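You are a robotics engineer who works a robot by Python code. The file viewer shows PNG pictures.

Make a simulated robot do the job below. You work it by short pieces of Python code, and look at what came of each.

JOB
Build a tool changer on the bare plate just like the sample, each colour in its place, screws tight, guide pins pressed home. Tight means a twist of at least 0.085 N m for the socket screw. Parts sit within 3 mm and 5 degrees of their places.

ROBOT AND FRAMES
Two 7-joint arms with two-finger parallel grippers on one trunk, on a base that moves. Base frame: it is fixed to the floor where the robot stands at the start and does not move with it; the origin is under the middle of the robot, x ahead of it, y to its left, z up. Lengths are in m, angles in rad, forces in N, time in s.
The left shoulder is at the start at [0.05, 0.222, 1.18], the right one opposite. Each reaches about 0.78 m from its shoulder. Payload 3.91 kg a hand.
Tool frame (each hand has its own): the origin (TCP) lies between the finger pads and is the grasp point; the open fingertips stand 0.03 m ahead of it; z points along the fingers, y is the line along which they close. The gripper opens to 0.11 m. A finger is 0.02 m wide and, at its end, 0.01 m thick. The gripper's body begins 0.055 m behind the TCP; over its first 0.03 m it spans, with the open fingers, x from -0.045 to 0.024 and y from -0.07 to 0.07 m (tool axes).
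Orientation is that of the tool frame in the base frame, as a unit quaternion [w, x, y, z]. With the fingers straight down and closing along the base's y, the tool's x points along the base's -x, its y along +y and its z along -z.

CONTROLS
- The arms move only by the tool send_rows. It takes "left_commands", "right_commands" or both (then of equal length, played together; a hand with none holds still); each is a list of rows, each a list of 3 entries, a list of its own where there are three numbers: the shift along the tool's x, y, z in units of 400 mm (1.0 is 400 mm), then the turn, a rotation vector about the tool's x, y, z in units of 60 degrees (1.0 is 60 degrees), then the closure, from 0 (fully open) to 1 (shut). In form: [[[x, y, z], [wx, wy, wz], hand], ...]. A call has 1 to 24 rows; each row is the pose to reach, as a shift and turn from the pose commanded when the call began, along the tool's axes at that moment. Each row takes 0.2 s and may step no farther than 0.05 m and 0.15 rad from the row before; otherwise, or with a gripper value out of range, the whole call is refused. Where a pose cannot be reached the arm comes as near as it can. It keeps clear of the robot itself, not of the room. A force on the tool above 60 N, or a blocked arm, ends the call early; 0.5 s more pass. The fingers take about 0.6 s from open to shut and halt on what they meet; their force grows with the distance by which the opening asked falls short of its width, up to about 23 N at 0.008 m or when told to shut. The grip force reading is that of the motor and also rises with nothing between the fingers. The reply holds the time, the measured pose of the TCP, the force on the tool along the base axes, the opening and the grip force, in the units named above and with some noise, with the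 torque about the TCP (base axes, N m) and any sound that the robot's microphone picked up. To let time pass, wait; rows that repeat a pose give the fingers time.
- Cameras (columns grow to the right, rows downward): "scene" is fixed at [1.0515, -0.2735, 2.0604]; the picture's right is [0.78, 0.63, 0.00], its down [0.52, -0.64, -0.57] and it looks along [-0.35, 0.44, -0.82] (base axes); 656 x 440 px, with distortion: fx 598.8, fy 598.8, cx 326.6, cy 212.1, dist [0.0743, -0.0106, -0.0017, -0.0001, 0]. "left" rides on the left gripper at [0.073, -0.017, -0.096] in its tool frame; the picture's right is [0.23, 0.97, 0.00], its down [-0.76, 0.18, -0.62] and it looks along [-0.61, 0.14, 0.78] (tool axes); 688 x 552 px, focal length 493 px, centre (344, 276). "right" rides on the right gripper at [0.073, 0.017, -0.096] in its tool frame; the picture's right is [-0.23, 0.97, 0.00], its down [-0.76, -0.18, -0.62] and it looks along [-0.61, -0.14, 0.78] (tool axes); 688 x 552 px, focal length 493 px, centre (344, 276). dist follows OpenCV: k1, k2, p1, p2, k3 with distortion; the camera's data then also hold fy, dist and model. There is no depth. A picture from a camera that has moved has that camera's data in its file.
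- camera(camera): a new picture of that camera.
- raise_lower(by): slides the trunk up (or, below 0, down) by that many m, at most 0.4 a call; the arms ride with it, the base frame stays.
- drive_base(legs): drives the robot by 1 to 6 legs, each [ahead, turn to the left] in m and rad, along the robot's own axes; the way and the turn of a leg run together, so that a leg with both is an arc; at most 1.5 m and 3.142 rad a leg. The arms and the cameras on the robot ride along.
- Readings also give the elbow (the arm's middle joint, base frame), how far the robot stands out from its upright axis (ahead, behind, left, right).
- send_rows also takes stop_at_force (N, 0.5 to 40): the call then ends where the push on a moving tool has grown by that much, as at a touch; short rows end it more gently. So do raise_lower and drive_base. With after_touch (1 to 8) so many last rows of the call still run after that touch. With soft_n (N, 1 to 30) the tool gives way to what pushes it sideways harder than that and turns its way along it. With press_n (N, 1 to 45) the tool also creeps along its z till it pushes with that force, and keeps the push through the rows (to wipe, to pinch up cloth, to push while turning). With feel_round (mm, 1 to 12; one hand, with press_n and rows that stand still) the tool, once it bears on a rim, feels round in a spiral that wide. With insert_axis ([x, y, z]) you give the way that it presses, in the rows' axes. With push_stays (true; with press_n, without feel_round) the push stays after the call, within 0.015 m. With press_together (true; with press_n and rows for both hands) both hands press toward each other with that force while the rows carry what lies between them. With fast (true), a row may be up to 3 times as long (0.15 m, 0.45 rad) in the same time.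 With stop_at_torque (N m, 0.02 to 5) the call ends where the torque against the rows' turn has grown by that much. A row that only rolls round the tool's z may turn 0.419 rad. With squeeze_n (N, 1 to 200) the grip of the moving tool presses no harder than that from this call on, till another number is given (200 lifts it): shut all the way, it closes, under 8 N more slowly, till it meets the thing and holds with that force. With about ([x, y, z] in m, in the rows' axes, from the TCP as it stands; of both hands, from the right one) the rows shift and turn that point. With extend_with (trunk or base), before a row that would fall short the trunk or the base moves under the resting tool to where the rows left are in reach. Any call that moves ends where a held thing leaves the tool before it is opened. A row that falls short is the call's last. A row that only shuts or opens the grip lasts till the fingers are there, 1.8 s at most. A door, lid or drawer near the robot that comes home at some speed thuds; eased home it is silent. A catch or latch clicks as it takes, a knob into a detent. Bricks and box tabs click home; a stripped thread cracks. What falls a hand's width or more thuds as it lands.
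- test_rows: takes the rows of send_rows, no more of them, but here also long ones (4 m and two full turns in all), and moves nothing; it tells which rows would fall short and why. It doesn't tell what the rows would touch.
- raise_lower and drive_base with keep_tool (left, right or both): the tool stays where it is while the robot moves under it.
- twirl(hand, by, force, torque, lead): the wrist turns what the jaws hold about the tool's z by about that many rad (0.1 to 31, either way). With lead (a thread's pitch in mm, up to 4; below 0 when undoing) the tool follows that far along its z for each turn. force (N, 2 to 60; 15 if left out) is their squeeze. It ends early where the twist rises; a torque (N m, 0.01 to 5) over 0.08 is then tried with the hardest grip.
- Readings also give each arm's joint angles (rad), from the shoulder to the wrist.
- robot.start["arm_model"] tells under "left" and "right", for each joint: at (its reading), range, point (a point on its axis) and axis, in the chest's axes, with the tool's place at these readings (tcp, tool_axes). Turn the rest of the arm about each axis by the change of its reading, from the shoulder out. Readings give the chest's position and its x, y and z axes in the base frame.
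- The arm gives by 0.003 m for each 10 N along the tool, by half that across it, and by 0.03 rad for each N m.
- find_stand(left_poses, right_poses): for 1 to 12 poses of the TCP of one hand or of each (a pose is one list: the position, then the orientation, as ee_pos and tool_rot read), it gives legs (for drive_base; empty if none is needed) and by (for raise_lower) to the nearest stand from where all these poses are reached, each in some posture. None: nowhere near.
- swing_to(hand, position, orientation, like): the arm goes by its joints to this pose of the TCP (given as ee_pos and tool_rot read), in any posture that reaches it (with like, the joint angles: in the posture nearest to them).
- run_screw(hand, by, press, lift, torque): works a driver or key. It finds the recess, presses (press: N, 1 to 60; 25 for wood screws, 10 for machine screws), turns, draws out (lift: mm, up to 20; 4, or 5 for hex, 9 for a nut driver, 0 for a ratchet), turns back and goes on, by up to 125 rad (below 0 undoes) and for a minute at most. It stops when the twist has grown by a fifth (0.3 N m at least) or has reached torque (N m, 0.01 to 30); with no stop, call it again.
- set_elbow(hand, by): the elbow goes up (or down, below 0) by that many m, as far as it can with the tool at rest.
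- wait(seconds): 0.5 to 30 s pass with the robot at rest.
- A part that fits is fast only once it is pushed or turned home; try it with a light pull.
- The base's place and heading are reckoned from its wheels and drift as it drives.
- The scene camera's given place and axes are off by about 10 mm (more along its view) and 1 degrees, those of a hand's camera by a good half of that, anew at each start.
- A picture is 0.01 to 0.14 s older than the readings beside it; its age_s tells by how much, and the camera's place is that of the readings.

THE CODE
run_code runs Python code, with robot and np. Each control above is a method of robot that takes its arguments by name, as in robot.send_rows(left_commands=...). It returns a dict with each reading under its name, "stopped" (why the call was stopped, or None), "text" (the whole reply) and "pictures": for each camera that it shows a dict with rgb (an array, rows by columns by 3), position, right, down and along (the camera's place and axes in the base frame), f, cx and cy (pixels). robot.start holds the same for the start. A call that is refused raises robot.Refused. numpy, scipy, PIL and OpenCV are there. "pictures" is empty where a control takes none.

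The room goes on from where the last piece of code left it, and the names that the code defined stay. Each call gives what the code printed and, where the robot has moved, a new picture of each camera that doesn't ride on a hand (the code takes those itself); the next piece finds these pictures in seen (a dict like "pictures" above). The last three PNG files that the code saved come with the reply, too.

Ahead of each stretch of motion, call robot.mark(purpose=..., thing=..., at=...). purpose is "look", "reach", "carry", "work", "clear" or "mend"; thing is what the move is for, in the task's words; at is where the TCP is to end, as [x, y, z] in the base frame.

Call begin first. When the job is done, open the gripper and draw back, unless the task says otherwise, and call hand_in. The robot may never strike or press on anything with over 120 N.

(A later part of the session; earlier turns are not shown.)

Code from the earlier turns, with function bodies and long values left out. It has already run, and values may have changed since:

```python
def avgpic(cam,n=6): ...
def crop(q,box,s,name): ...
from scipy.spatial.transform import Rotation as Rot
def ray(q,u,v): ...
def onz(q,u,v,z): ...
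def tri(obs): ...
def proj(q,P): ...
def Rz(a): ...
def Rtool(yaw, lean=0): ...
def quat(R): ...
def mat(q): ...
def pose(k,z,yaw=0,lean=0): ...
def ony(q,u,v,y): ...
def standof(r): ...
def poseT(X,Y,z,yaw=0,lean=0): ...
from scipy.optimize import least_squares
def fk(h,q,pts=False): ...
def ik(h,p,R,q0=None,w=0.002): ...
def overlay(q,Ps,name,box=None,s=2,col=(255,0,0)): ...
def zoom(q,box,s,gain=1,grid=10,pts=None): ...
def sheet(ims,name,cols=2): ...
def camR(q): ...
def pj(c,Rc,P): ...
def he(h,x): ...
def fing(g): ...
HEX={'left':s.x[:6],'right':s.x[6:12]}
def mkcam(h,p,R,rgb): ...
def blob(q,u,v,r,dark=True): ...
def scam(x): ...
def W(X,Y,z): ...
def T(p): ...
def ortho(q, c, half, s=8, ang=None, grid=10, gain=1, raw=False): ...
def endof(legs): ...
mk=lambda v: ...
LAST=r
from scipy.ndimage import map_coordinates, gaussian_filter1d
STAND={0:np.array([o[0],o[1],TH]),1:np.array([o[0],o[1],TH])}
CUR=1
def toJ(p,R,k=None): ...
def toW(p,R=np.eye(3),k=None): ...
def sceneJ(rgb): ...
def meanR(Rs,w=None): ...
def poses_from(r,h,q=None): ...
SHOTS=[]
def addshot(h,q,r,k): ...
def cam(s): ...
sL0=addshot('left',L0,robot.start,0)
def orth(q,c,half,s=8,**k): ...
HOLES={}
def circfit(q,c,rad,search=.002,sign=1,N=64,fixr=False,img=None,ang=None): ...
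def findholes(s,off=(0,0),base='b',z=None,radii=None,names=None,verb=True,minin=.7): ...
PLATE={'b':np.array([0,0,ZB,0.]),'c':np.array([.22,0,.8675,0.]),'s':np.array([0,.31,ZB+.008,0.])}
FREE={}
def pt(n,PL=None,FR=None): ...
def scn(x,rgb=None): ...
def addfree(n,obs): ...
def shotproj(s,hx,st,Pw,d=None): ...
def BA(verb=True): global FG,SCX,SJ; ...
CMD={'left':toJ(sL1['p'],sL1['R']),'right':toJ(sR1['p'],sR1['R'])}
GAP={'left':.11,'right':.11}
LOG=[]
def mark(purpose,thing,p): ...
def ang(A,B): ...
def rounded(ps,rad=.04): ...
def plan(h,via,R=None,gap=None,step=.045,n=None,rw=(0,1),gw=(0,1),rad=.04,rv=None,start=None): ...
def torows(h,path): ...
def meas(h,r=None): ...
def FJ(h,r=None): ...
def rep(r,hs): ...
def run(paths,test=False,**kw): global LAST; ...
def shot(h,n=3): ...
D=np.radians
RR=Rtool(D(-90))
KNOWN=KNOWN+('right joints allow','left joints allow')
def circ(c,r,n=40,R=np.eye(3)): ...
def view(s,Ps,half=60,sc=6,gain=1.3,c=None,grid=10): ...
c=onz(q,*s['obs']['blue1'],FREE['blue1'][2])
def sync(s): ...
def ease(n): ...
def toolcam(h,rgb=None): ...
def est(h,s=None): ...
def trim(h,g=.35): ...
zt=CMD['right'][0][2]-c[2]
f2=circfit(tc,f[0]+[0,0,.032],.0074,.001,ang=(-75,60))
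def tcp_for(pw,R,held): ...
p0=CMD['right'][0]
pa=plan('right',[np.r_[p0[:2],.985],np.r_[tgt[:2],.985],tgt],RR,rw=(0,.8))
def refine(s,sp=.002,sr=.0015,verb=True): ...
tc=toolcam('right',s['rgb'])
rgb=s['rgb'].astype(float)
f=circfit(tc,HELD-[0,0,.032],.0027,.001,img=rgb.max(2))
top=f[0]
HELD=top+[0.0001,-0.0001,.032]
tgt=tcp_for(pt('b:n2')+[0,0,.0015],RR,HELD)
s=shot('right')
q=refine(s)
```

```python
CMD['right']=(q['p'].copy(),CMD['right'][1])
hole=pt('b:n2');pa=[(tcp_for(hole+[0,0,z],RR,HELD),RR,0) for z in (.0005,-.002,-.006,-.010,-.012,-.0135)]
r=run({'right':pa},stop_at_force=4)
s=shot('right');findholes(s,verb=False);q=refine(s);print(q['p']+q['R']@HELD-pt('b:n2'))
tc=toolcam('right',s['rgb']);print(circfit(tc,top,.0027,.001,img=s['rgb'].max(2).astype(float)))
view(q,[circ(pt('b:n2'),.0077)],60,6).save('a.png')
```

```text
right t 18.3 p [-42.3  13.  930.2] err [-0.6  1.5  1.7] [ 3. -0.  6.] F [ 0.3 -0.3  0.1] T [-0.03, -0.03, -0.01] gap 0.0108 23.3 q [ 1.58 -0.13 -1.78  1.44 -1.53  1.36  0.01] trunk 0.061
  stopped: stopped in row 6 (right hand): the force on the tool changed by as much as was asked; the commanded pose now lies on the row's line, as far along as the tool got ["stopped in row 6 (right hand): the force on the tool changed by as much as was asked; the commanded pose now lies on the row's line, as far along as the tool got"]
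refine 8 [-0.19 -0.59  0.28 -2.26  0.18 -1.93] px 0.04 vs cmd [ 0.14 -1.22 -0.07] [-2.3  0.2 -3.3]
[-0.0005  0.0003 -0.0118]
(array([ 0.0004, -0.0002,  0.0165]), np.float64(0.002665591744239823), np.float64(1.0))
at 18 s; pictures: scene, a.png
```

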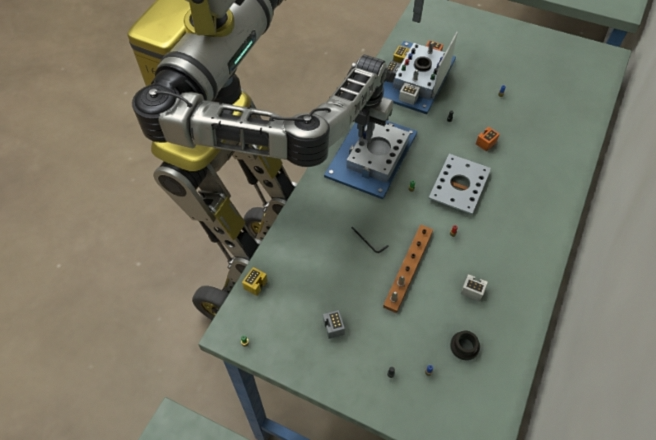

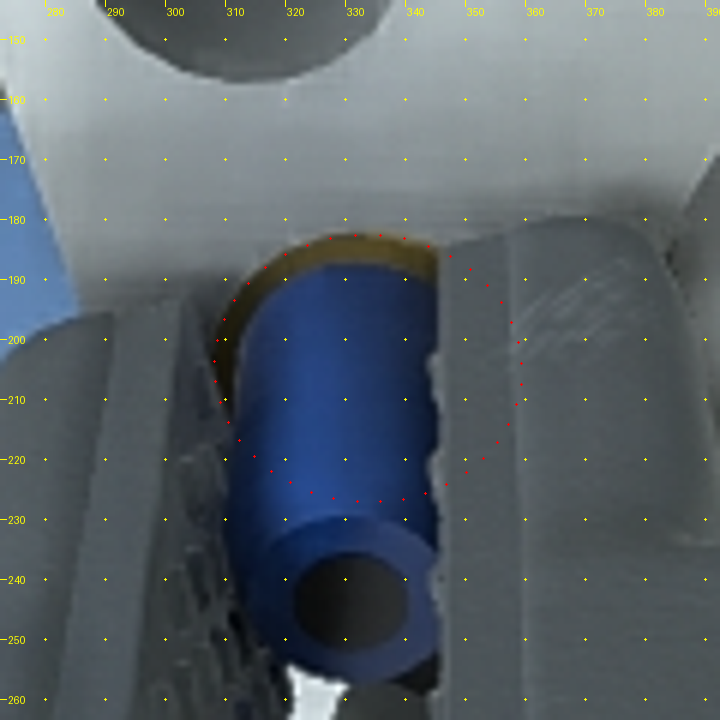

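```python
def run(paths,test=False,**kw):
    global LAST
    n=max(len(p) for p in paths.values());paths={h:p+[p[-1]]*(n-len(p)) for h,p in paths.items()}
    if test:
        r=robot.test_rows(**{h+'_commands':torows(h,p if n<=24 else p[(n+1)%2::2]) for h,p in paths.items()});print(r['text']);return r
    for i in range(0,n,24):
        r=robot.send_rows(**{h+'_commands':torows(h,p[i:i+24]) for h,p in paths.items()},**kw);LAST=r
        for h,p in paths.items():
            e=p[i:i+24][-1];turn=ang(CMD[h][1],e[1]);CMD[h]=(e[0],e[1]);GAP[h]=e[2]
        LOG.append(({a:b for a,b in r.items() if a!='pictures'},{h:toW(*CMD[h]) for h in CMD},CUR))
        rep(r,paths)
        if r['stopped'] or 'press_n' in kw:
            for h in paths:
                p,R=est(h);CMD[h]=(p,R if ang(R,CMD[h][1])>.012 else CMD[h][1])
            if r['stopped']:break
    return r
def rep(r,hs):
    ex=[l for l in r['text'].split('\n') if not l.startswith(KNOWN) and l!=r['stopped']]
    for h in hs:
        p,R=meas(h,r);print(h,'t',r['time'],'p',(p*1e3).round(1),'err',((p-CMD[h][0])*1e3).round(1),(Rot.from_matrix(R@CMD[h][1].T).as_rotvec()*1e3).round(0),'F',FJ(h,r).round(1),'T',r[h+'_wrist_torque'],'gap',r[h+'_finger_gap'],r[h+'_gripper_force'],'q',np.round(r[h+'_joint angles'],2),'trunk',r['trunk travel left (down, up)'][1])
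    if r['stopped'] or ex: print('  stopped:',r['stopped'],ex)
def vsync(q,g=.6):
    h=q['hand'];CMD[h]=(q['p'].copy(),meanR([CMD[h][1],q['R']],[1-g,g]))
def ok(paths):
    assert run(paths,test=True)['text'].startswith('every row'),'not in reach'
def leave_to(h,was,thing,tgt,R,gap,og,zc=.975,extra=(),rv=None,zc2=None):
    p0,Rn=CMD[h]
    pa=[(p0,Rn,og)]+plan(h,[np.r_[p0[:2],zc],*extra,np.r_[tgt[:2],zc2 or zc],tgt],R,gap,rw=(.12,.85),gw=(.2,.7),start=(p0,Rn,og),rv=rv,rad=.03)
    ok({h:pa});mark('clear',was,pa[2][0]);r=run({h:pa[:1]});mark('reach',thing,tgt);return run({h:pa[1:]})
def locate_port(h,name,ztop=.8816,s=None):
    s=s or shot(h);q=cam(s);c=np.r_[FREE[name][:2],ztop];g=s['rgb'].astype(float);sat=g.max(2)-g.min(2)
    best=None
    for dx in (-.003,0,.003):
        for dy in (-.003,0,.003):
            f=circfit(q,c+[dx,dy,0],.0027,.002,img=g.max(2))
            if f and abs(f[1]-.00265)<.0004 and (best is None or f[2]>best[2]):best=f
    print(name,best,'off',((best[0]-q['p'])*1e3).round(1));c=best[0];s['obs'][name]=proj(q,c)[0]
    view(s,[circ(c,.0027),circ(c-[0,0,.020],.0075),circ(c-[0,0,.032],.0075)],60,6).save('a.png');return s,c
CMD['right']=(q['p'],RR);vsync(q,.8);print(q['p']+q['R']@top)
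r=leave_to('right','blue port','green port',np.r_[FREE['green1'][:2],.925],RR,.03,.022)
s,c=locate_port('right','green1')
```

```text
[-0.0424  0.0122  0.9136]
every row is in reach
right t 18.8 p [-42.3  13.  930.1] err [-0.1  1.2 -0. ] [-0.  0.  4.] F [-0.2  0.  -0.4] T [0.01, -0.05, -0.01] gap 0.0218 0.1 q [ 1.58 -0.13 -1.78  1.44 -1.53  1.36  0.01] trunk 0.061
right t 22.9 p [ -57.4 -587.7  924.7] err [ 0.6 -0.5 -0.3] [2. 4. 3.] F [-0.2  0.3  0.9] T [-0.01, -0.03, 0.01] gap 0.0306 0.0 q [ 1.6   1.6  -1.81  1.81 -1.62  1.37 -1.35] trunk 0.061
green1 (array([-0.0586, -0.5853,  0.8816]), np.float64(0.0026476837135777855), np.float64(1.0)) off [ -1.5   2.4 -42.6]
at 23 s; pictures: scene, a.png
```

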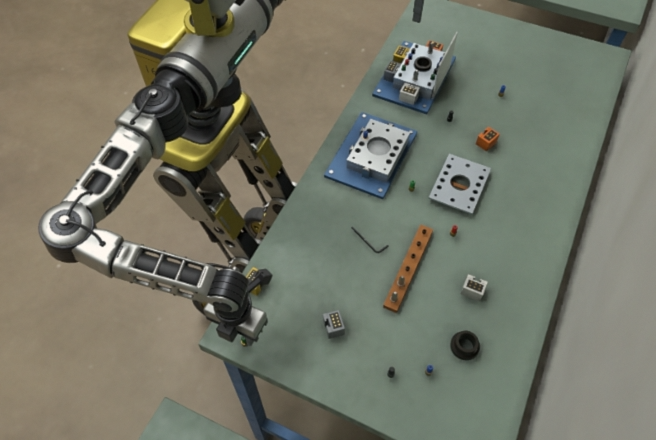

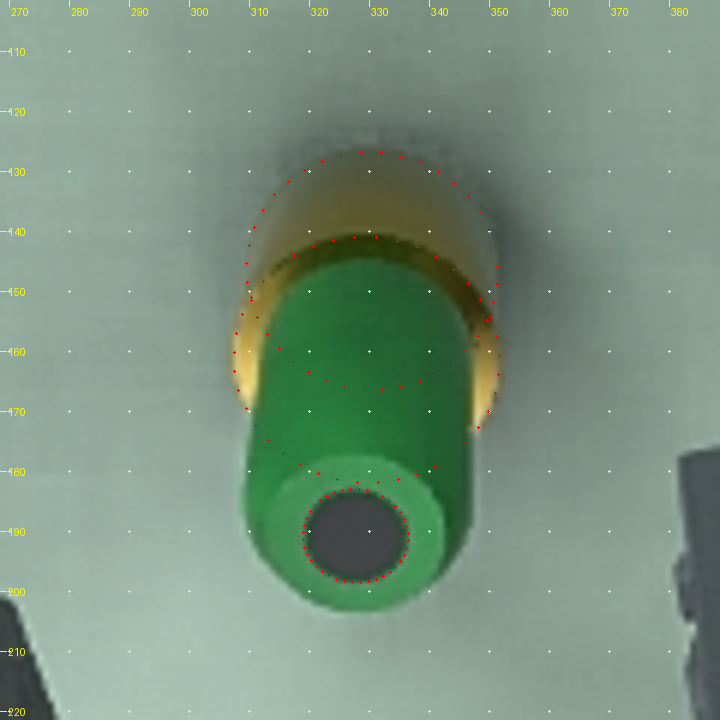

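```python
def grip_at(h,s,c,thing,R,dz,g1,purpose='reach',**kw):
    # c measured in cam(s); keep the measured offset, take the height from the filtered pose
    q=cam(s);p0=CMD[h][0];CMD[h]=(np.r_[q['p'][:2],p0[2]],CMD[h][1]);tgt=c-R[:,2]*dz
    pa=plan(h,[tgt+[0,0,.015],tgt],R,g1,n=4)+[(tgt,R,0)]
    mark(purpose,thing,tgt);r=run({h:pa},**kw);trim(h,.4);return r
def held_port(h,ztop=.8816,y0=None,rad=.0027,sign=1):
    s=shot(h);p,R=CMD[h];q=mkcam(h,p,R,s['rgb']);c=p+R[:,2]*(p[2]-ztop)/-R[2,2]
    f=circfit(q,c,rad,.0015,img=s['rgb'].max(2).astype(float),sign=sign);t=R.T@(f[0]-p);tc=toolcam(h,s['rgb']);uv=proj(q,f[0])[0]
    print('held top',(t*1e3).round(2),f[1:],'uv',uv, '' if y0 is None else (ony(tc,*uv,y0)*1e3).round(2))
    view(q,[circ(f[0],rad),circ(f[0]-[0,0,.020],.0075),circ(f[0]-[0,0,.032],.0075)],60,6).save('b.png')
    return t,R.T@[0,0,-1.]
def carry(h,thing,tgt,R,zc=.985,extra=(),rv=None,zc2=None):
    p0=CMD[h][0];pa=plan(h,[np.r_[p0[:2],zc],*extra,np.r_[tgt[:2],zc2 or zc],tgt],R,rw=(.12,.8),rad=.025,rv=rv);ok({h:pa})
    mark('carry',thing,tgt);return run({h:pa})
FILLED={'n2'}
def look_body(h,names=None,**k):
    s=shot(h);ns=names or [n for n in HOLES if n not in FILLED];d=findholes(s,names=ns,verb=False,**k)
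    if len(d): s['obs']={};findholes(s,np.median(d,0)*1e-3,names=ns,verb=False,minin=.8,**k)
    q=refine(s);return s,q
r=grip_at('right',s,c,'green port',RR,.0165,.02)
top,dn=held_port('right',y0=-.0002);HELD=top+.032*dn
r=carry('right','green port',tcp_for(pt('b:n0')+[0,0,.005],RR,HELD),RR)
s,q=look_body('right');print((q['p']+q['R']@HELD-pt('b:n0'))*1e3)
view(q,[circ(pt('b:n0'),.0077),circ(q['p']+q['R']@HELD,.0075)],60,6).save('a.png')
```

```text
right t 24.3 p [ -60.2 -583.7  897.2] err [-1.6  1.6 -0.9] [ 2. -3.  6.] F [-0.3  0.4  0. ] T [-0.02, 0.0, 0.0] gap 0.0109 23.0 q [ 1.54  1.59 -1.85  1.81 -1.64  1.27 -1.33] trunk 0.062
held top [-0.27 -0.55 16.07] (np.float64(0.0028431291337317364), np.float64(0.203125)) uv [330.2578 246.9689] [ 0.95 -0.2  14.29]
every row is in reach
right t 28.4 p [-40.  -36.8 945.7] err [ 1.4 -1.1 -0.8] [0. 3. 2.] F [ 0.   0.2 -0.8] T [-0.01, 0.0, 0.0] gap 0.0109 23.4 q [ 1.56  0.04 -1.69  1.63 -1.59  1.45  0.03] trunk 0.062
refine 5 [-0.85 -0.13  0.43 -0.32 -0.12  0.47] px 0.02 vs cmd [ 1.04 -0.46 -0.49] [0.9 1.6 1.5]
[ 0.9668 -0.4222  4.5157]
at 28 s; pictures: scene, b.png, a.png
```

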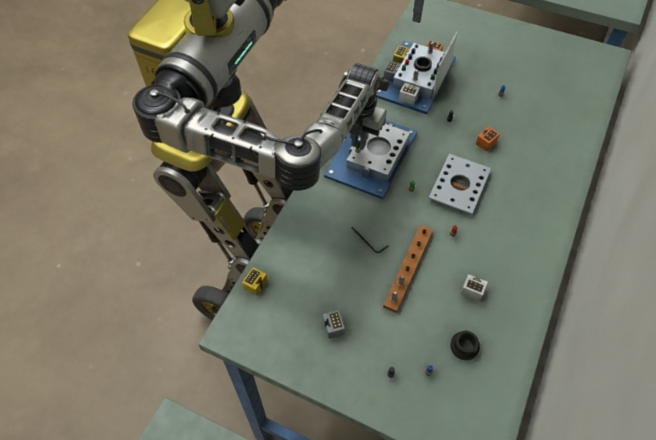

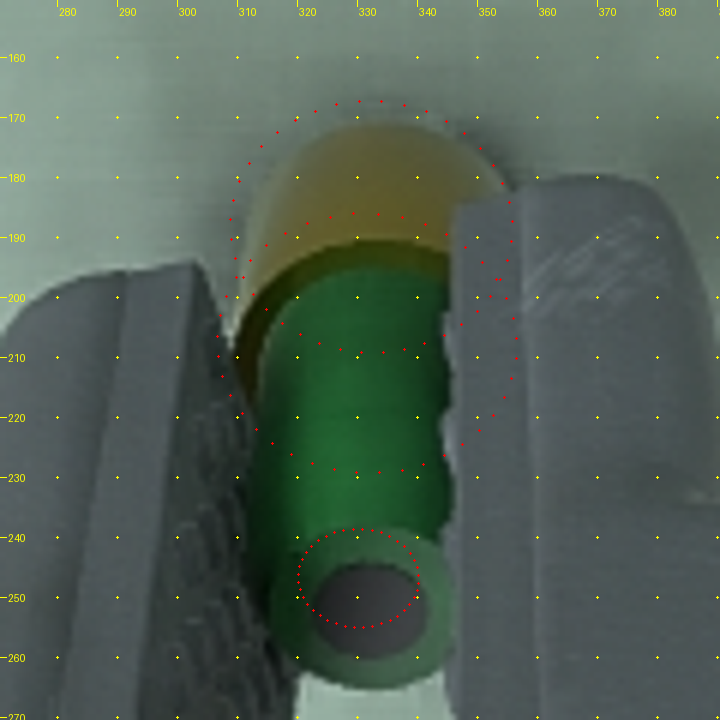

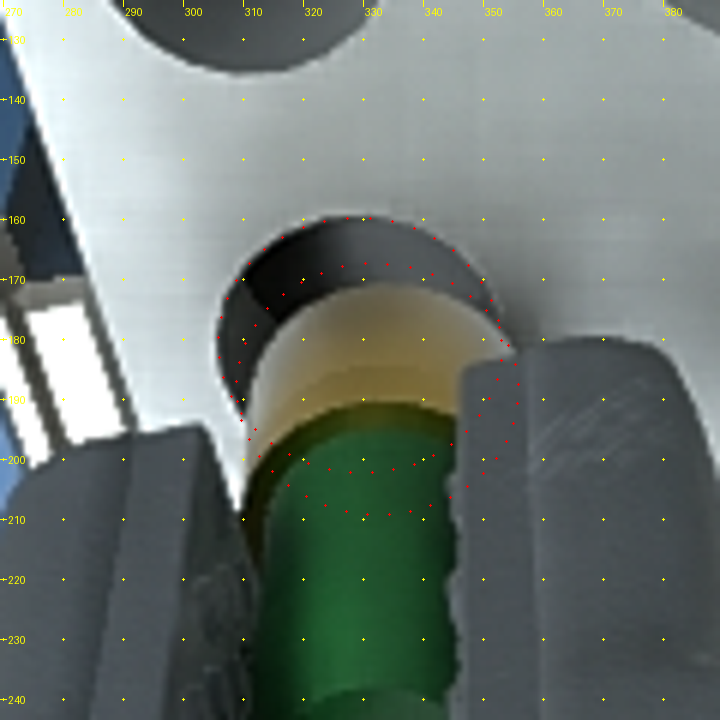

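```python
def satimg(rgb):
    g=rgb.astype(float);return (g.max(2)-g.min(2))/(g.max(2)+10)*120
def fit_top(q,c,rad=.0027,sign=1,imgs=None,span=.002):
    best=None
    for img in imgs or [satimg(q['rgb']),q['rgb'].max(2).astype(float)]:
        for dx in (-span,0,span):
            for dy in (-span,0,span):
                f=circfit(q,np.array(c)+[dx,dy,0],rad,.0015,img=img,sign=sign)
                if f and abs(f[1]-rad)<.0004 and (best is None or f[2]>best[2]+.01):best=f
    return best
tc=toolcam('right',s['rgb']);f=fit_top(tc,top);print(f,ony(tc,*proj(tc,f[0])[0],-.0002));top=f[0];HELD=top+[0,0,.032]
print((q['p']+q['R']@HELD-pt('b:n0'))*1e3)
view(tc,[circ(top,.0027),circ(HELD,.0075)],60,8).save('a.png')
```

```text
(array([-0.0022, -0.0004,  0.0161]), np.float64(0.0024278928525895953), np.float64(1.0)) [-0.0015 -0.0002  0.015 ]
[ 1.1525 -2.3254  4.5137]
at 28 s; pictures: a.png
```

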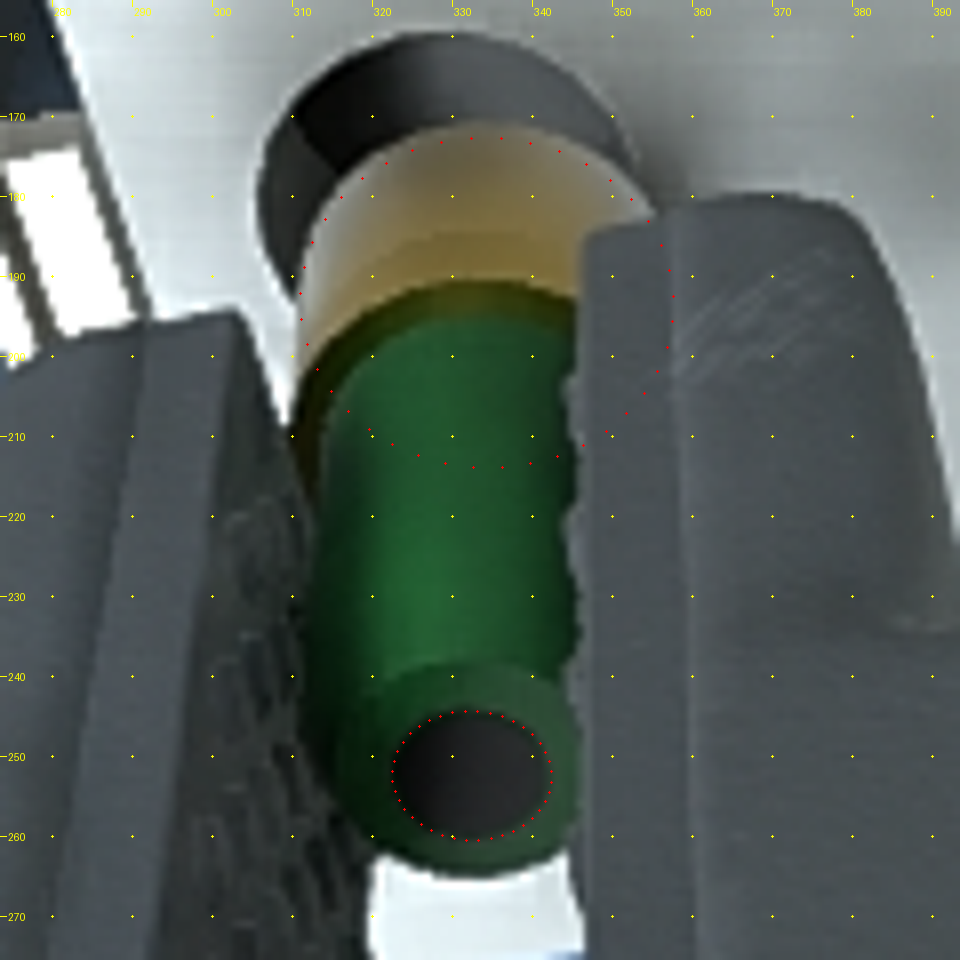

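```python
def arcfit(q,c,rad,a0,a1,search=.001,N=50):
    g=q['rgb'].astype(float);c=np.array(c,float);a=np.radians(np.linspace(a0,a1,N));Dd=np.stack([np.cos(a),np.sin(a),0*a],1)
    for it in range(3):
        t=np.linspace(rad-search,rad+search,61);uv=proj(q,(c+Dd[:,None]*t[None,:,None]).reshape(-1,3));px=np.linalg.norm(c-q['position'])/q['f']
        gr=np.sqrt(sum(gaussian_filter1d(map_coordinates(g[...,k],[uv[:,1],uv[:,0]],order=1).reshape(N,-1),.6*px/(t[1]-t[0]),axis=1,order=1,mode='nearest')**2 for k in range(3)))
        E=(c+Dd*t[gr.argmax(1)][:,None])[:,:2]
        so=least_squares(lambda x:np.r_[np.linalg.norm(E-x,axis=1)-rad],c[:2],loss='cauchy',f_scale=px*.3);c[:2]=so.x;search=max(search*.7,2*px)
    return c,(abs(so.fun)<px*.5).mean()
def foot(q,held,rad=.0075):
    c=q['p']+q['R']@held;d=q['position']-c;a=np.degrees(np.arctan2(d[1],d[0]))
    c2,inl=arcfit(q,c,rad,a-80,a+80);print('foot shift',((c2-c)*1e3).round(2),inl);return q['R'].T@(c2-q['p'])
qq=refine(SHOTS[6],verb=False);print('blue check');foot(qq,np.array([.0005,-.0003,.0485]))
HELD=foot(q,np.array([-.0018,-.0003,.0475]));print(HELD)
def insert(h,q,hole,R,held,depth,thing,force=4):
    vsync(q);zs=[.002,.0008,-.001,-.005]+list(np.arange(-.009,-depth,-.004))+[-depth,-depth-.0015]
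    pa=[(tcp_for(hole+[0,0,z],R,held),R,GAP[h]) for z in zs]
    mark('carry',thing,pa[-2][0]);r=run({h:pa},stop_at_force=force)
    s,q=look_body(h);d=(q['p']+q['R']@held-hole)*1e3;print('foot at',d.round(2));vsync(q)
    view(q,[circ(hole,.0077)],60,6).save('a.png');return s,q,d
s,q,d=insert('right',q,pt('b:n0'),RR,HELD,.012,'green port')
```

```text
blue check
foot shift [0.05 0.15 0.  ] 0.92
foot shift [0.17 0.51 0.  ] 0.94
[-0.0013 -0.0001  0.0475]
right t 30.5 p [-42.3 -33.5 928.9] err [-0.4  1.2  1.4] [0. 3. 2.] F [-0.3  0.3  0.6] T [0.0, 0.01, -0.01] gap 0.0109 22.5 q [ 1.53  0.03 -1.72  1.62 -1.62  1.42  0.03] trunk 0.062
  stopped: stopped in row 7 (right hand): the force on the tool changed by as much as was asked; the commanded pose now lies on the row's line, as far along as the tool got []
refine 5 [-0.39 -0.55  0.03 -0.98 -0.17 -0.24] px 0.04 vs cmd [-0.31 -0.81  0.02] [0.3 1.3 1.8]
foot at [ -0.41   0.44 -12.12]
at 30 s; pictures: scene, a.png
```

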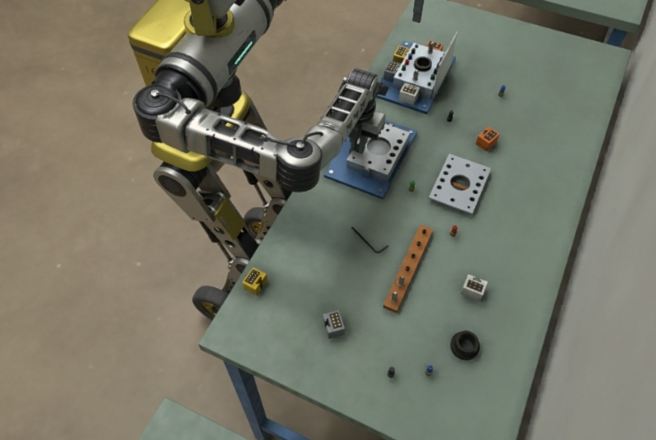

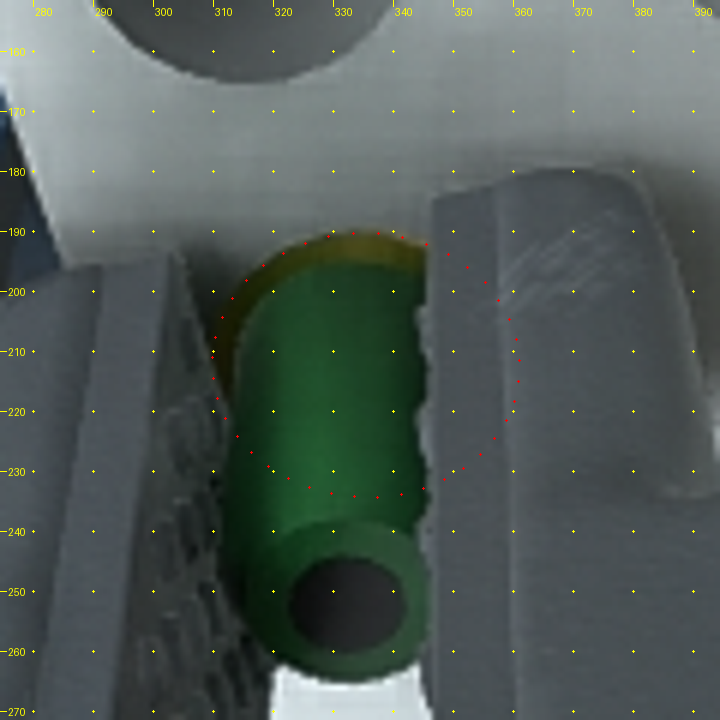

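```python
FILLED.add('n0');qrail=q
BA(False);ZB=PLATE['b'][2]
RY=Rtool(D(-184));tgt=np.r_[FREE['yellow'][:2],.93]
r=leave_to('right','green port','yellow module',tgt,RY,.066,.022)
s=shot('right');crop(s,(0,0,688,552),2,'a.png')
sheet([orth(s,FREE['yellow']+[.004,0,0],30,12,grid=5),orth(refine(SHOTS[6],verb=False),[-.06,.034,ZB],15,24,grid=5),orth(qrail,[-.06,-.034,ZB],15,24,grid=5),orth(refine(sL0,verb=False),[-.06,-.034,ZB],15,24,grid=5)],'b.png')
```

```text
every row is in reach
right t 31.1 p [-44.2 -34.7 928.6] err [-2.  -0.4 -0.3] [0. 2. 0.] F [-0.5 -0.1  0.2] T [-0.03, -0.03, 0.01] gap 0.0219 0.1 q [ 1.53  0.03 -1.72  1.62 -1.62  1.42  0.04] trunk 0.062
right t 35.1 p [-112.7 -458.3  932.2] err [-1.8 -1.7  2.2] [ 2. -2. -4.] F [-0.2  0.6 -0.2] T [0.01, -0.01, 0.0] gap 0.0645 0.0 q [ 1.54  1.61 -1.78  2.31 -1.73  1.4   0.8 ] trunk 0.062
at 35 s; pictures: scene, a.png, b.png
```

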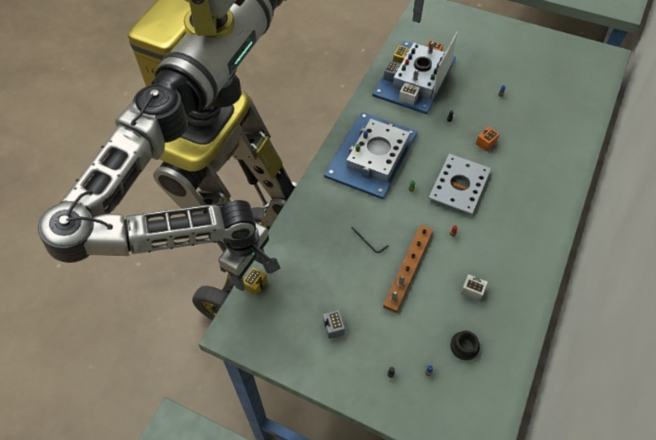

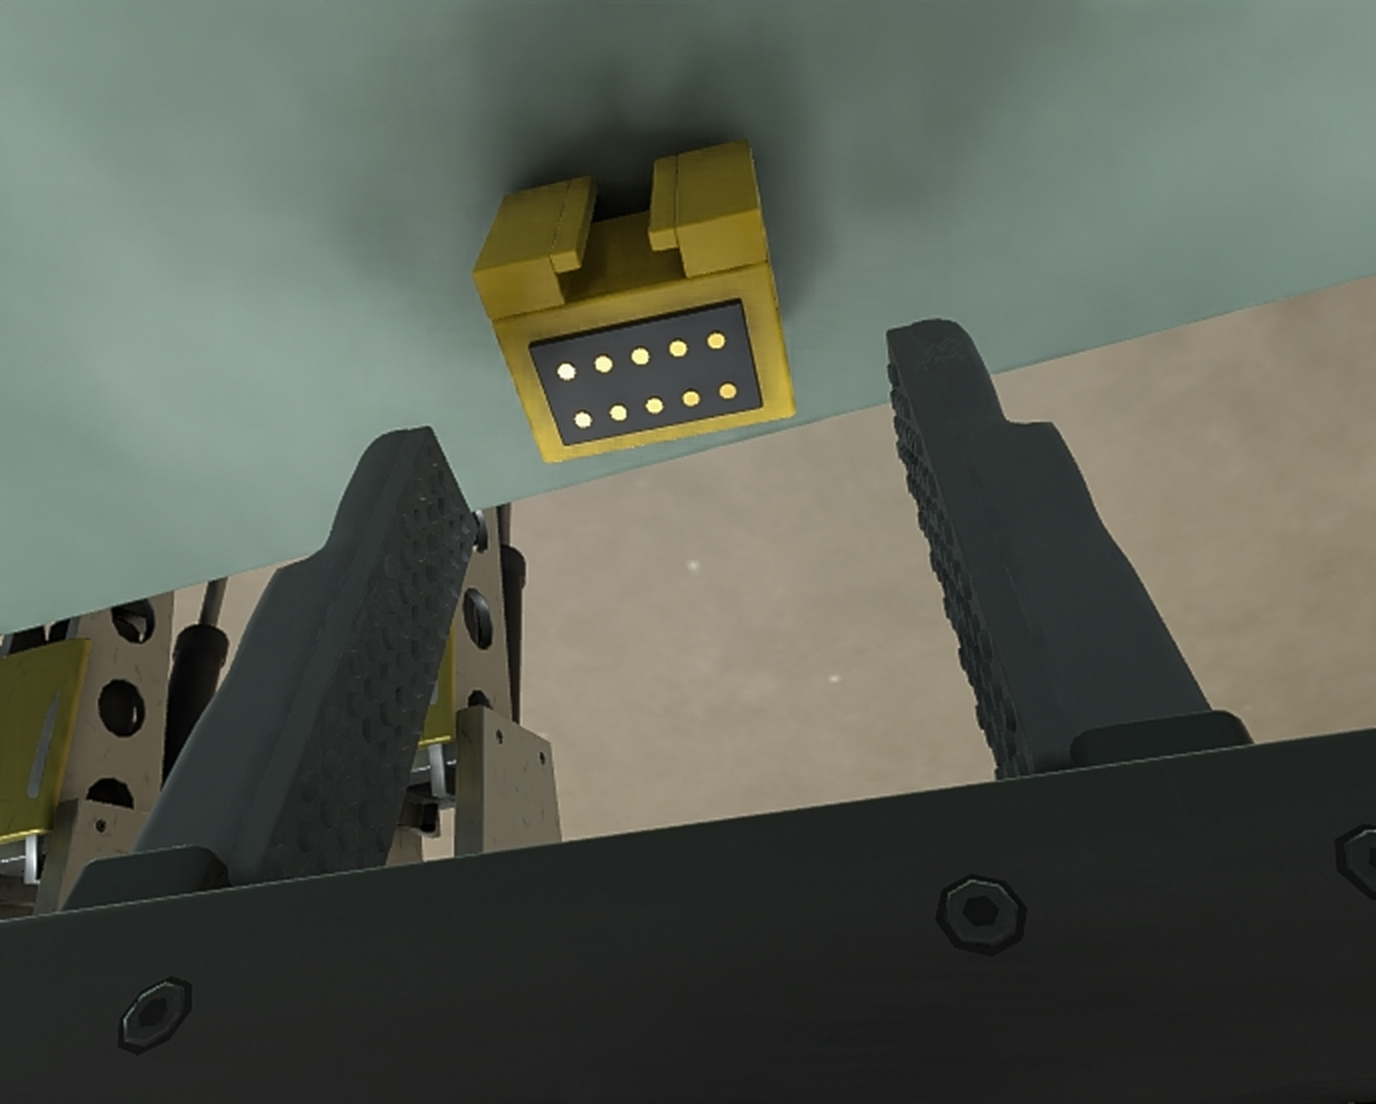

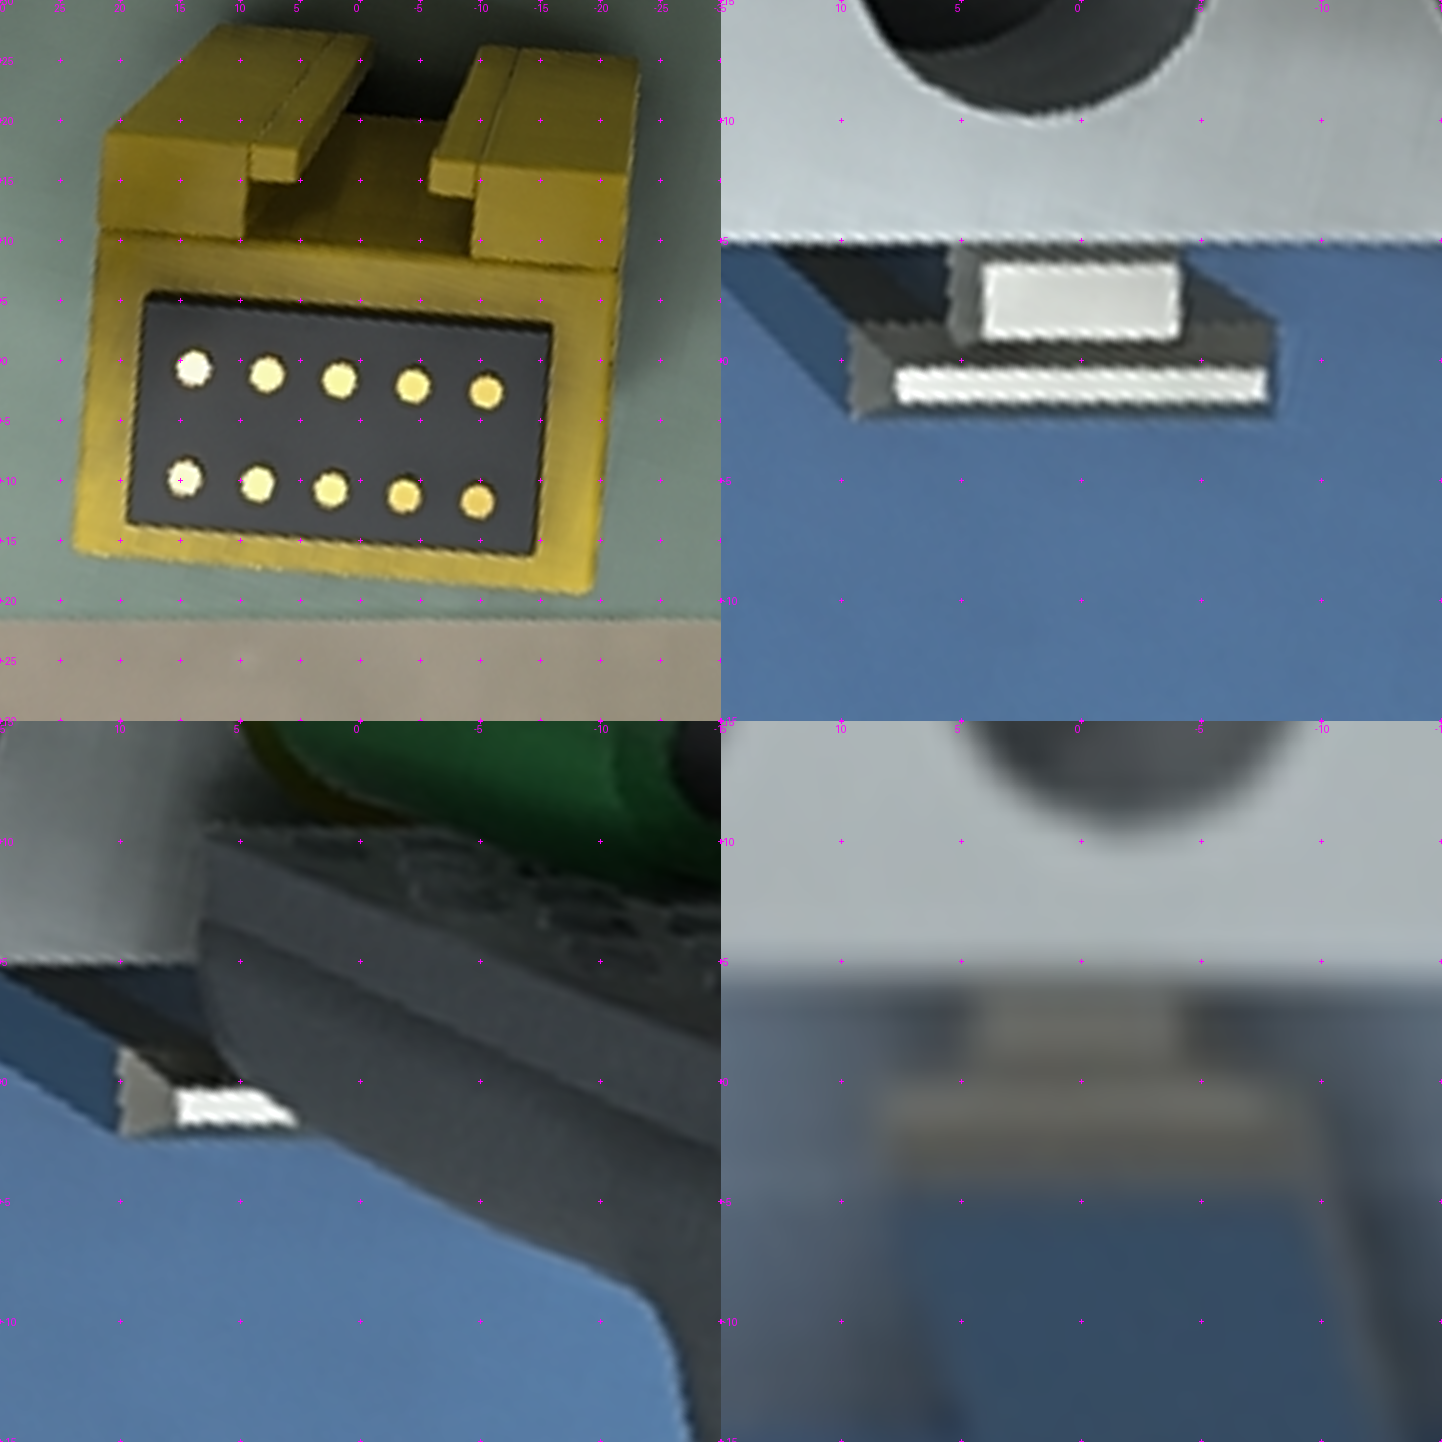

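```python
def edgefit(q,segs,p,R,sig,search=6,n_per=.0015,verb=True,its=4):
    # segs in model frame; pose (p,R) in q's frame; sig: prior for shift(3) and turn(3)
    g=q['rgb'].astype(float);M=[];Tn=[]
    for a,b in segs:
        a,b=np.array(a,float),np.array(b,float);L=np.linalg.norm(b-a);n=max(int(L/n_per),1)
        for t in (np.arange(n)+.5)/n: M.append(a+(b-a)*(.06+.88*t));Tn.append((b-a)/L)
    M=np.array(M);Tn=np.array(Tn);x=np.zeros(6);sig=np.array(sig,float)
    tf=lambda x,M:M@(Rot.from_rotvec(x[3:]).as_matrix()@R).T+p+x[:3]
    for it in range(its):
        uv=proj(q,tf(x,M));t=proj(q,tf(x,M+Tn*1e-4))-uv;t/=np.linalg.norm(t,axis=1)[:,None];nn=np.stack([-t[:,1],t[:,0]],1)
        k=np.arange(-search,search+.01,.1);S=uv[:,None]+nn[:,None]*k[None,:,None]
        gr=np.sqrt(sum(gaussian_filter1d(map_coordinates(g[...,c],[S[...,1],S[...,0]],order=1,mode='nearest'),7,axis=1,order=1,mode='nearest')**2 for c in range(3)))
        E=uv+nn*k[gr.argmax(1)][:,None]
        so=least_squares(lambda x:np.r_[((proj(q,tf(x,M))-E)*nn).sum(1)/.5,np.repeat(x/sig/10,100)],x,x_scale=.001,loss='cauchy',f_scale=1 if it else 4)
        x=so.x;search=max(search*.6,2)
    if verb: print('edgefit',(x*1e3).round(2),'inl',(abs(so.fun[:len(M)])<1.2).mean().round(2))
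    return p+x[:3],Rot.from_rotvec(x[3:]).as_matrix()@R,tf(x,M)
def poly(ps,close=False): 
    ps=[np.array(a)*1e-3 for a in ps];return list(zip(ps,ps[1:]+ps[:1])) if close else list(zip(ps[:-1],ps[1:]))
MH=32
MTOP=poly([(5.6,22,0),(-29.6,22,0),(-29.6,-22,0),(5.6,-22,0)])
MPAD=poly([(-7.8,17,.5),(-26.8,17,.5),(-26.8,-17,.5),(-7.8,-17,.5)],True)
MBOT=poly([(5.6,22,-MH),(5.6,5.6,-MH)])+poly([(5.6,-22,-MH),(5.6,-5.6,-MH)])+poly([(-2.6,5,-MH),(-2.6,-5,-MH)])+poly([(5.6,22,0),(5.6,22,-MH)])+poly([(5.6,-22,0),(5.6,-22,-MH)])
q=cam(s);Rm=Rz(D(-4.6));pm=FREE['yellow']+[.004-.0062,.002,-.0005]+Rm@[.0173,0,0]
pm,Rm,M=edgefit(q,MTOP+MPAD+MBOT,pm,Rm,[.003,.003,.002,1e-4,1e-4,.05]);print(pm,Rot.from_matrix(Rm).as_rotvec(degrees=True),q['p'])
view(q,[M],100,6).save('a.png')
```

```text
edgefit [ 0.35 -0.65 -0.12  0.   -0.01 -5.34] inl 0.73
[-0.0955 -0.4567  0.8815] [ 0.     -0.0007 -4.9058] [-0.1128 -0.4583  0.9311]
at 35 s; pictures: a.png
```

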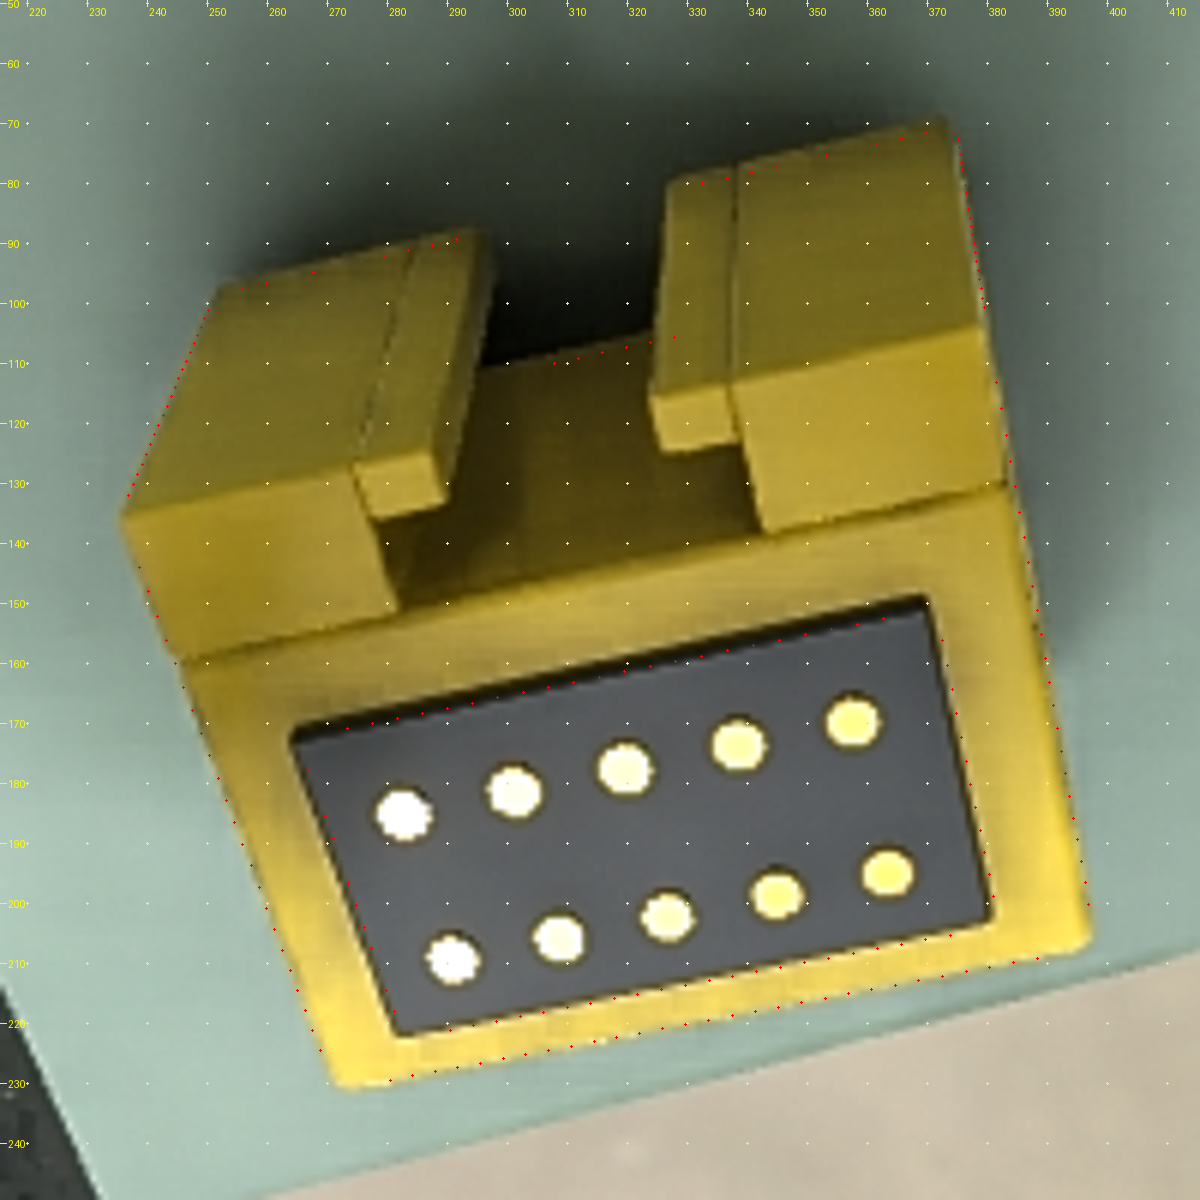

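```python
RY=Rtool(D(-184.9));CMD['right']=(np.r_[CMD['right'][0][:2],.9305],CMD['right'][1])
r=grip_at('right',s,pm+Rm@[-.012,0,0],'yellow module',RY,.011,.054)
s=shot('right');tc=toolcam('right',s['rgb']);p,R=CMD['right']
def modsegs(MH): return poly([(5.6,22,-MH),(5.6,5.6,-MH)])+poly([(5.6,-22,-MH),(5.6,-5.6,-MH)])+poly([(-2.6,5,-MH),(-2.6,-3,-MH)])+poly([(5.6,22,0),(5.6,22,-MH)])+poly([(5.6,-22,0),(5.6,-22,-MH)])
for MH in (32,33,34,35):
    a,b,M=edgefit(tc,MTOP[1:2]+MPAD[1:]+modsegs(MH),R.T@(pm-p),R.T@Rm,[.003,.003,.003,1e-3,1e-3,.05]);print(MH,a,p+R@a)
view(tc,[M],110,6).save('a.png')
```

```text
right t 37.1 p [-108.2 -454.8  893.2] err [-0.8  0.9  0.7] [ 4. -1. -5.] F [-1.4 -0.1 -0.4] T [0.0, 0.01, -0.02] gap 0.0431 23.4 q [ 1.45  1.54 -1.83  2.26 -1.82  1.28  0.85] trunk 0.062
edgefit [-0.34 -0.97  2.92 -0.01  0.53  4.68] inl 0.67
32 [ 0.0118 -0.0003  0.014 ] [-0.0957 -0.4557  0.8786]
edgefit [-0.35 -0.96  2.09 -0.05  0.12  4.92] inl 0.62
33 [ 0.0118 -0.0003  0.0132] [-0.0957 -0.4557  0.8794]
edgefit [-0.71 -0.99  2.91  0.51  0.2  19.29] inl 0.54
34 [ 0.0114 -0.0003  0.014 ] [-0.0961 -0.4556  0.8786]
edgefit [-0.43 -0.96  0.3   0.43  0.64  3.74] inl 0.73
35 [ 0.0117 -0.0002  0.0114] [-0.0958 -0.4557  0.8812]
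at 37 s; pictures: scene, a.png
```

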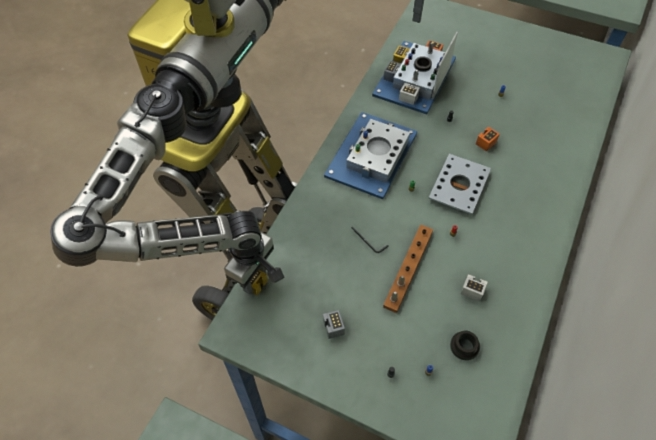

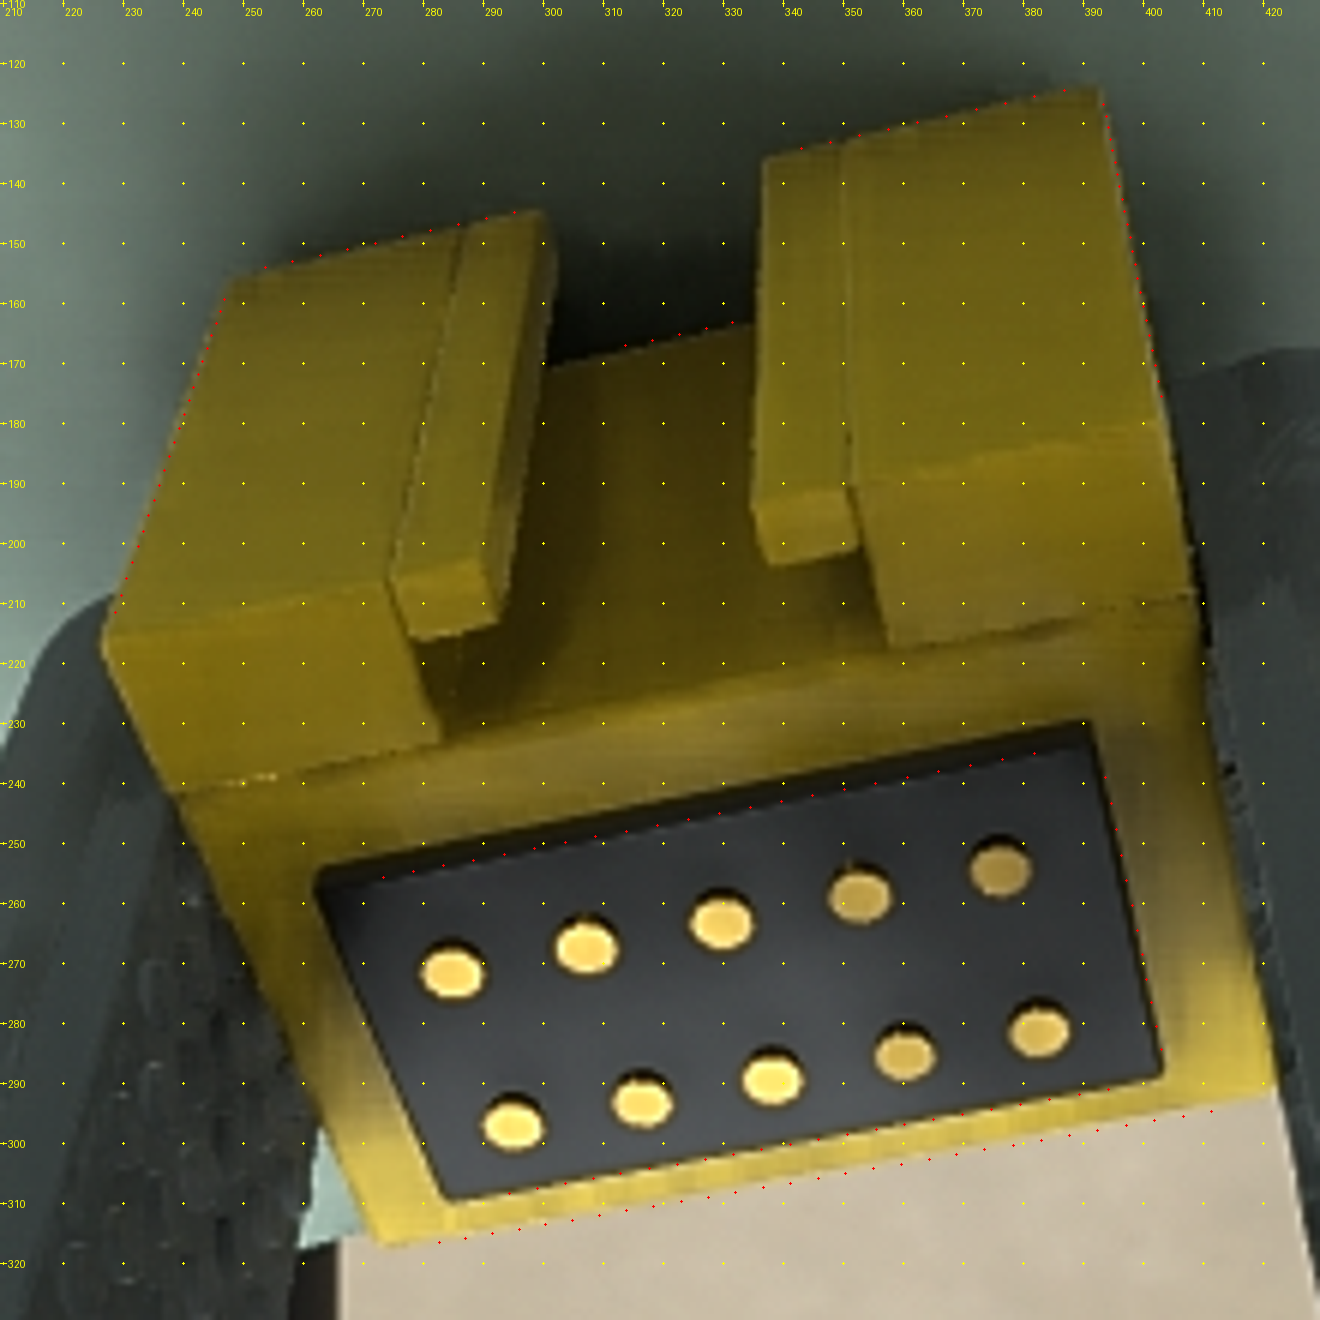

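```python
MH=34
def modfoot(h,rgb,p0,Rm0,zb):
    tc=toolcam(h,rgb);segs=[(a+[0,0,MH*1e-3],b+[0,0,MH*1e-3]) for a,b in modsegs(MH)]
    o=tc['position'];p0=o+(p0-o)*(zb-o[2])/(p0[2]-o[2])
    return edgefit(tc,segs,p0,Rm0,[.003,.003,1e-5,2e-3,2e-3,.05],search=4)
HELD,HR,M=modfoot('right',s['rgb'],np.array([.0117,-.0002,.0464]),b,.0445);print(HELD)
RAIL={'yellow':([-.061,.034],0),'grey':([-.061,-.034],0),'white':([0,-.081],90),'orange':([0,.081],-90)}
hole=np.r_[RAIL['yellow'][0],ZB];RP=Rz(0)@HR.T;print(Rot.from_matrix(RP@Rtool(D(180)).T).as_rotvec())
r=carry('right','yellow module',tcp_for(hole+[0,0,.007],RP,HELD),RP,zc=.98)
s,q=look_body('right');print((q['p']+q['R']@HELD-hole)*1e3)
overlay(q,[hole+[x,y,0] for x in(-.0008,.0008) for y in (-.0078,.0078)],'a.png')
```

```text
edgefit [ -0.17  -0.14   0.    -1.44   1.53 -10.41] inl 0.91
[ 0.0124 -0.0001  0.0445]
[ 0.0023  0.0019 -0.0081]
every row is in reach
right t 40.9 p [-73.3  36.2 944.5] err [ 0.   2.3 -0.4] [-4.  4.  0.] F [-0.5  0.8 -0.7] T [-0.02, -0.01, -0.03] gap 0.0431 22.8 q [ 1.54 -0.2  -1.69  1.46 -1.58  1.46  1.68] trunk 0.062
refine 3 [ 0.95 -1.71 -0.3  -0.13 -0.02 -0.43] px 0.02 vs cmd [ 0.85  0.18 -1.13] [-4.2  3.1 -1.2]
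[ 0.7148 -0.0232  5.8331]
at 41 s; pictures: scene, a.png
```

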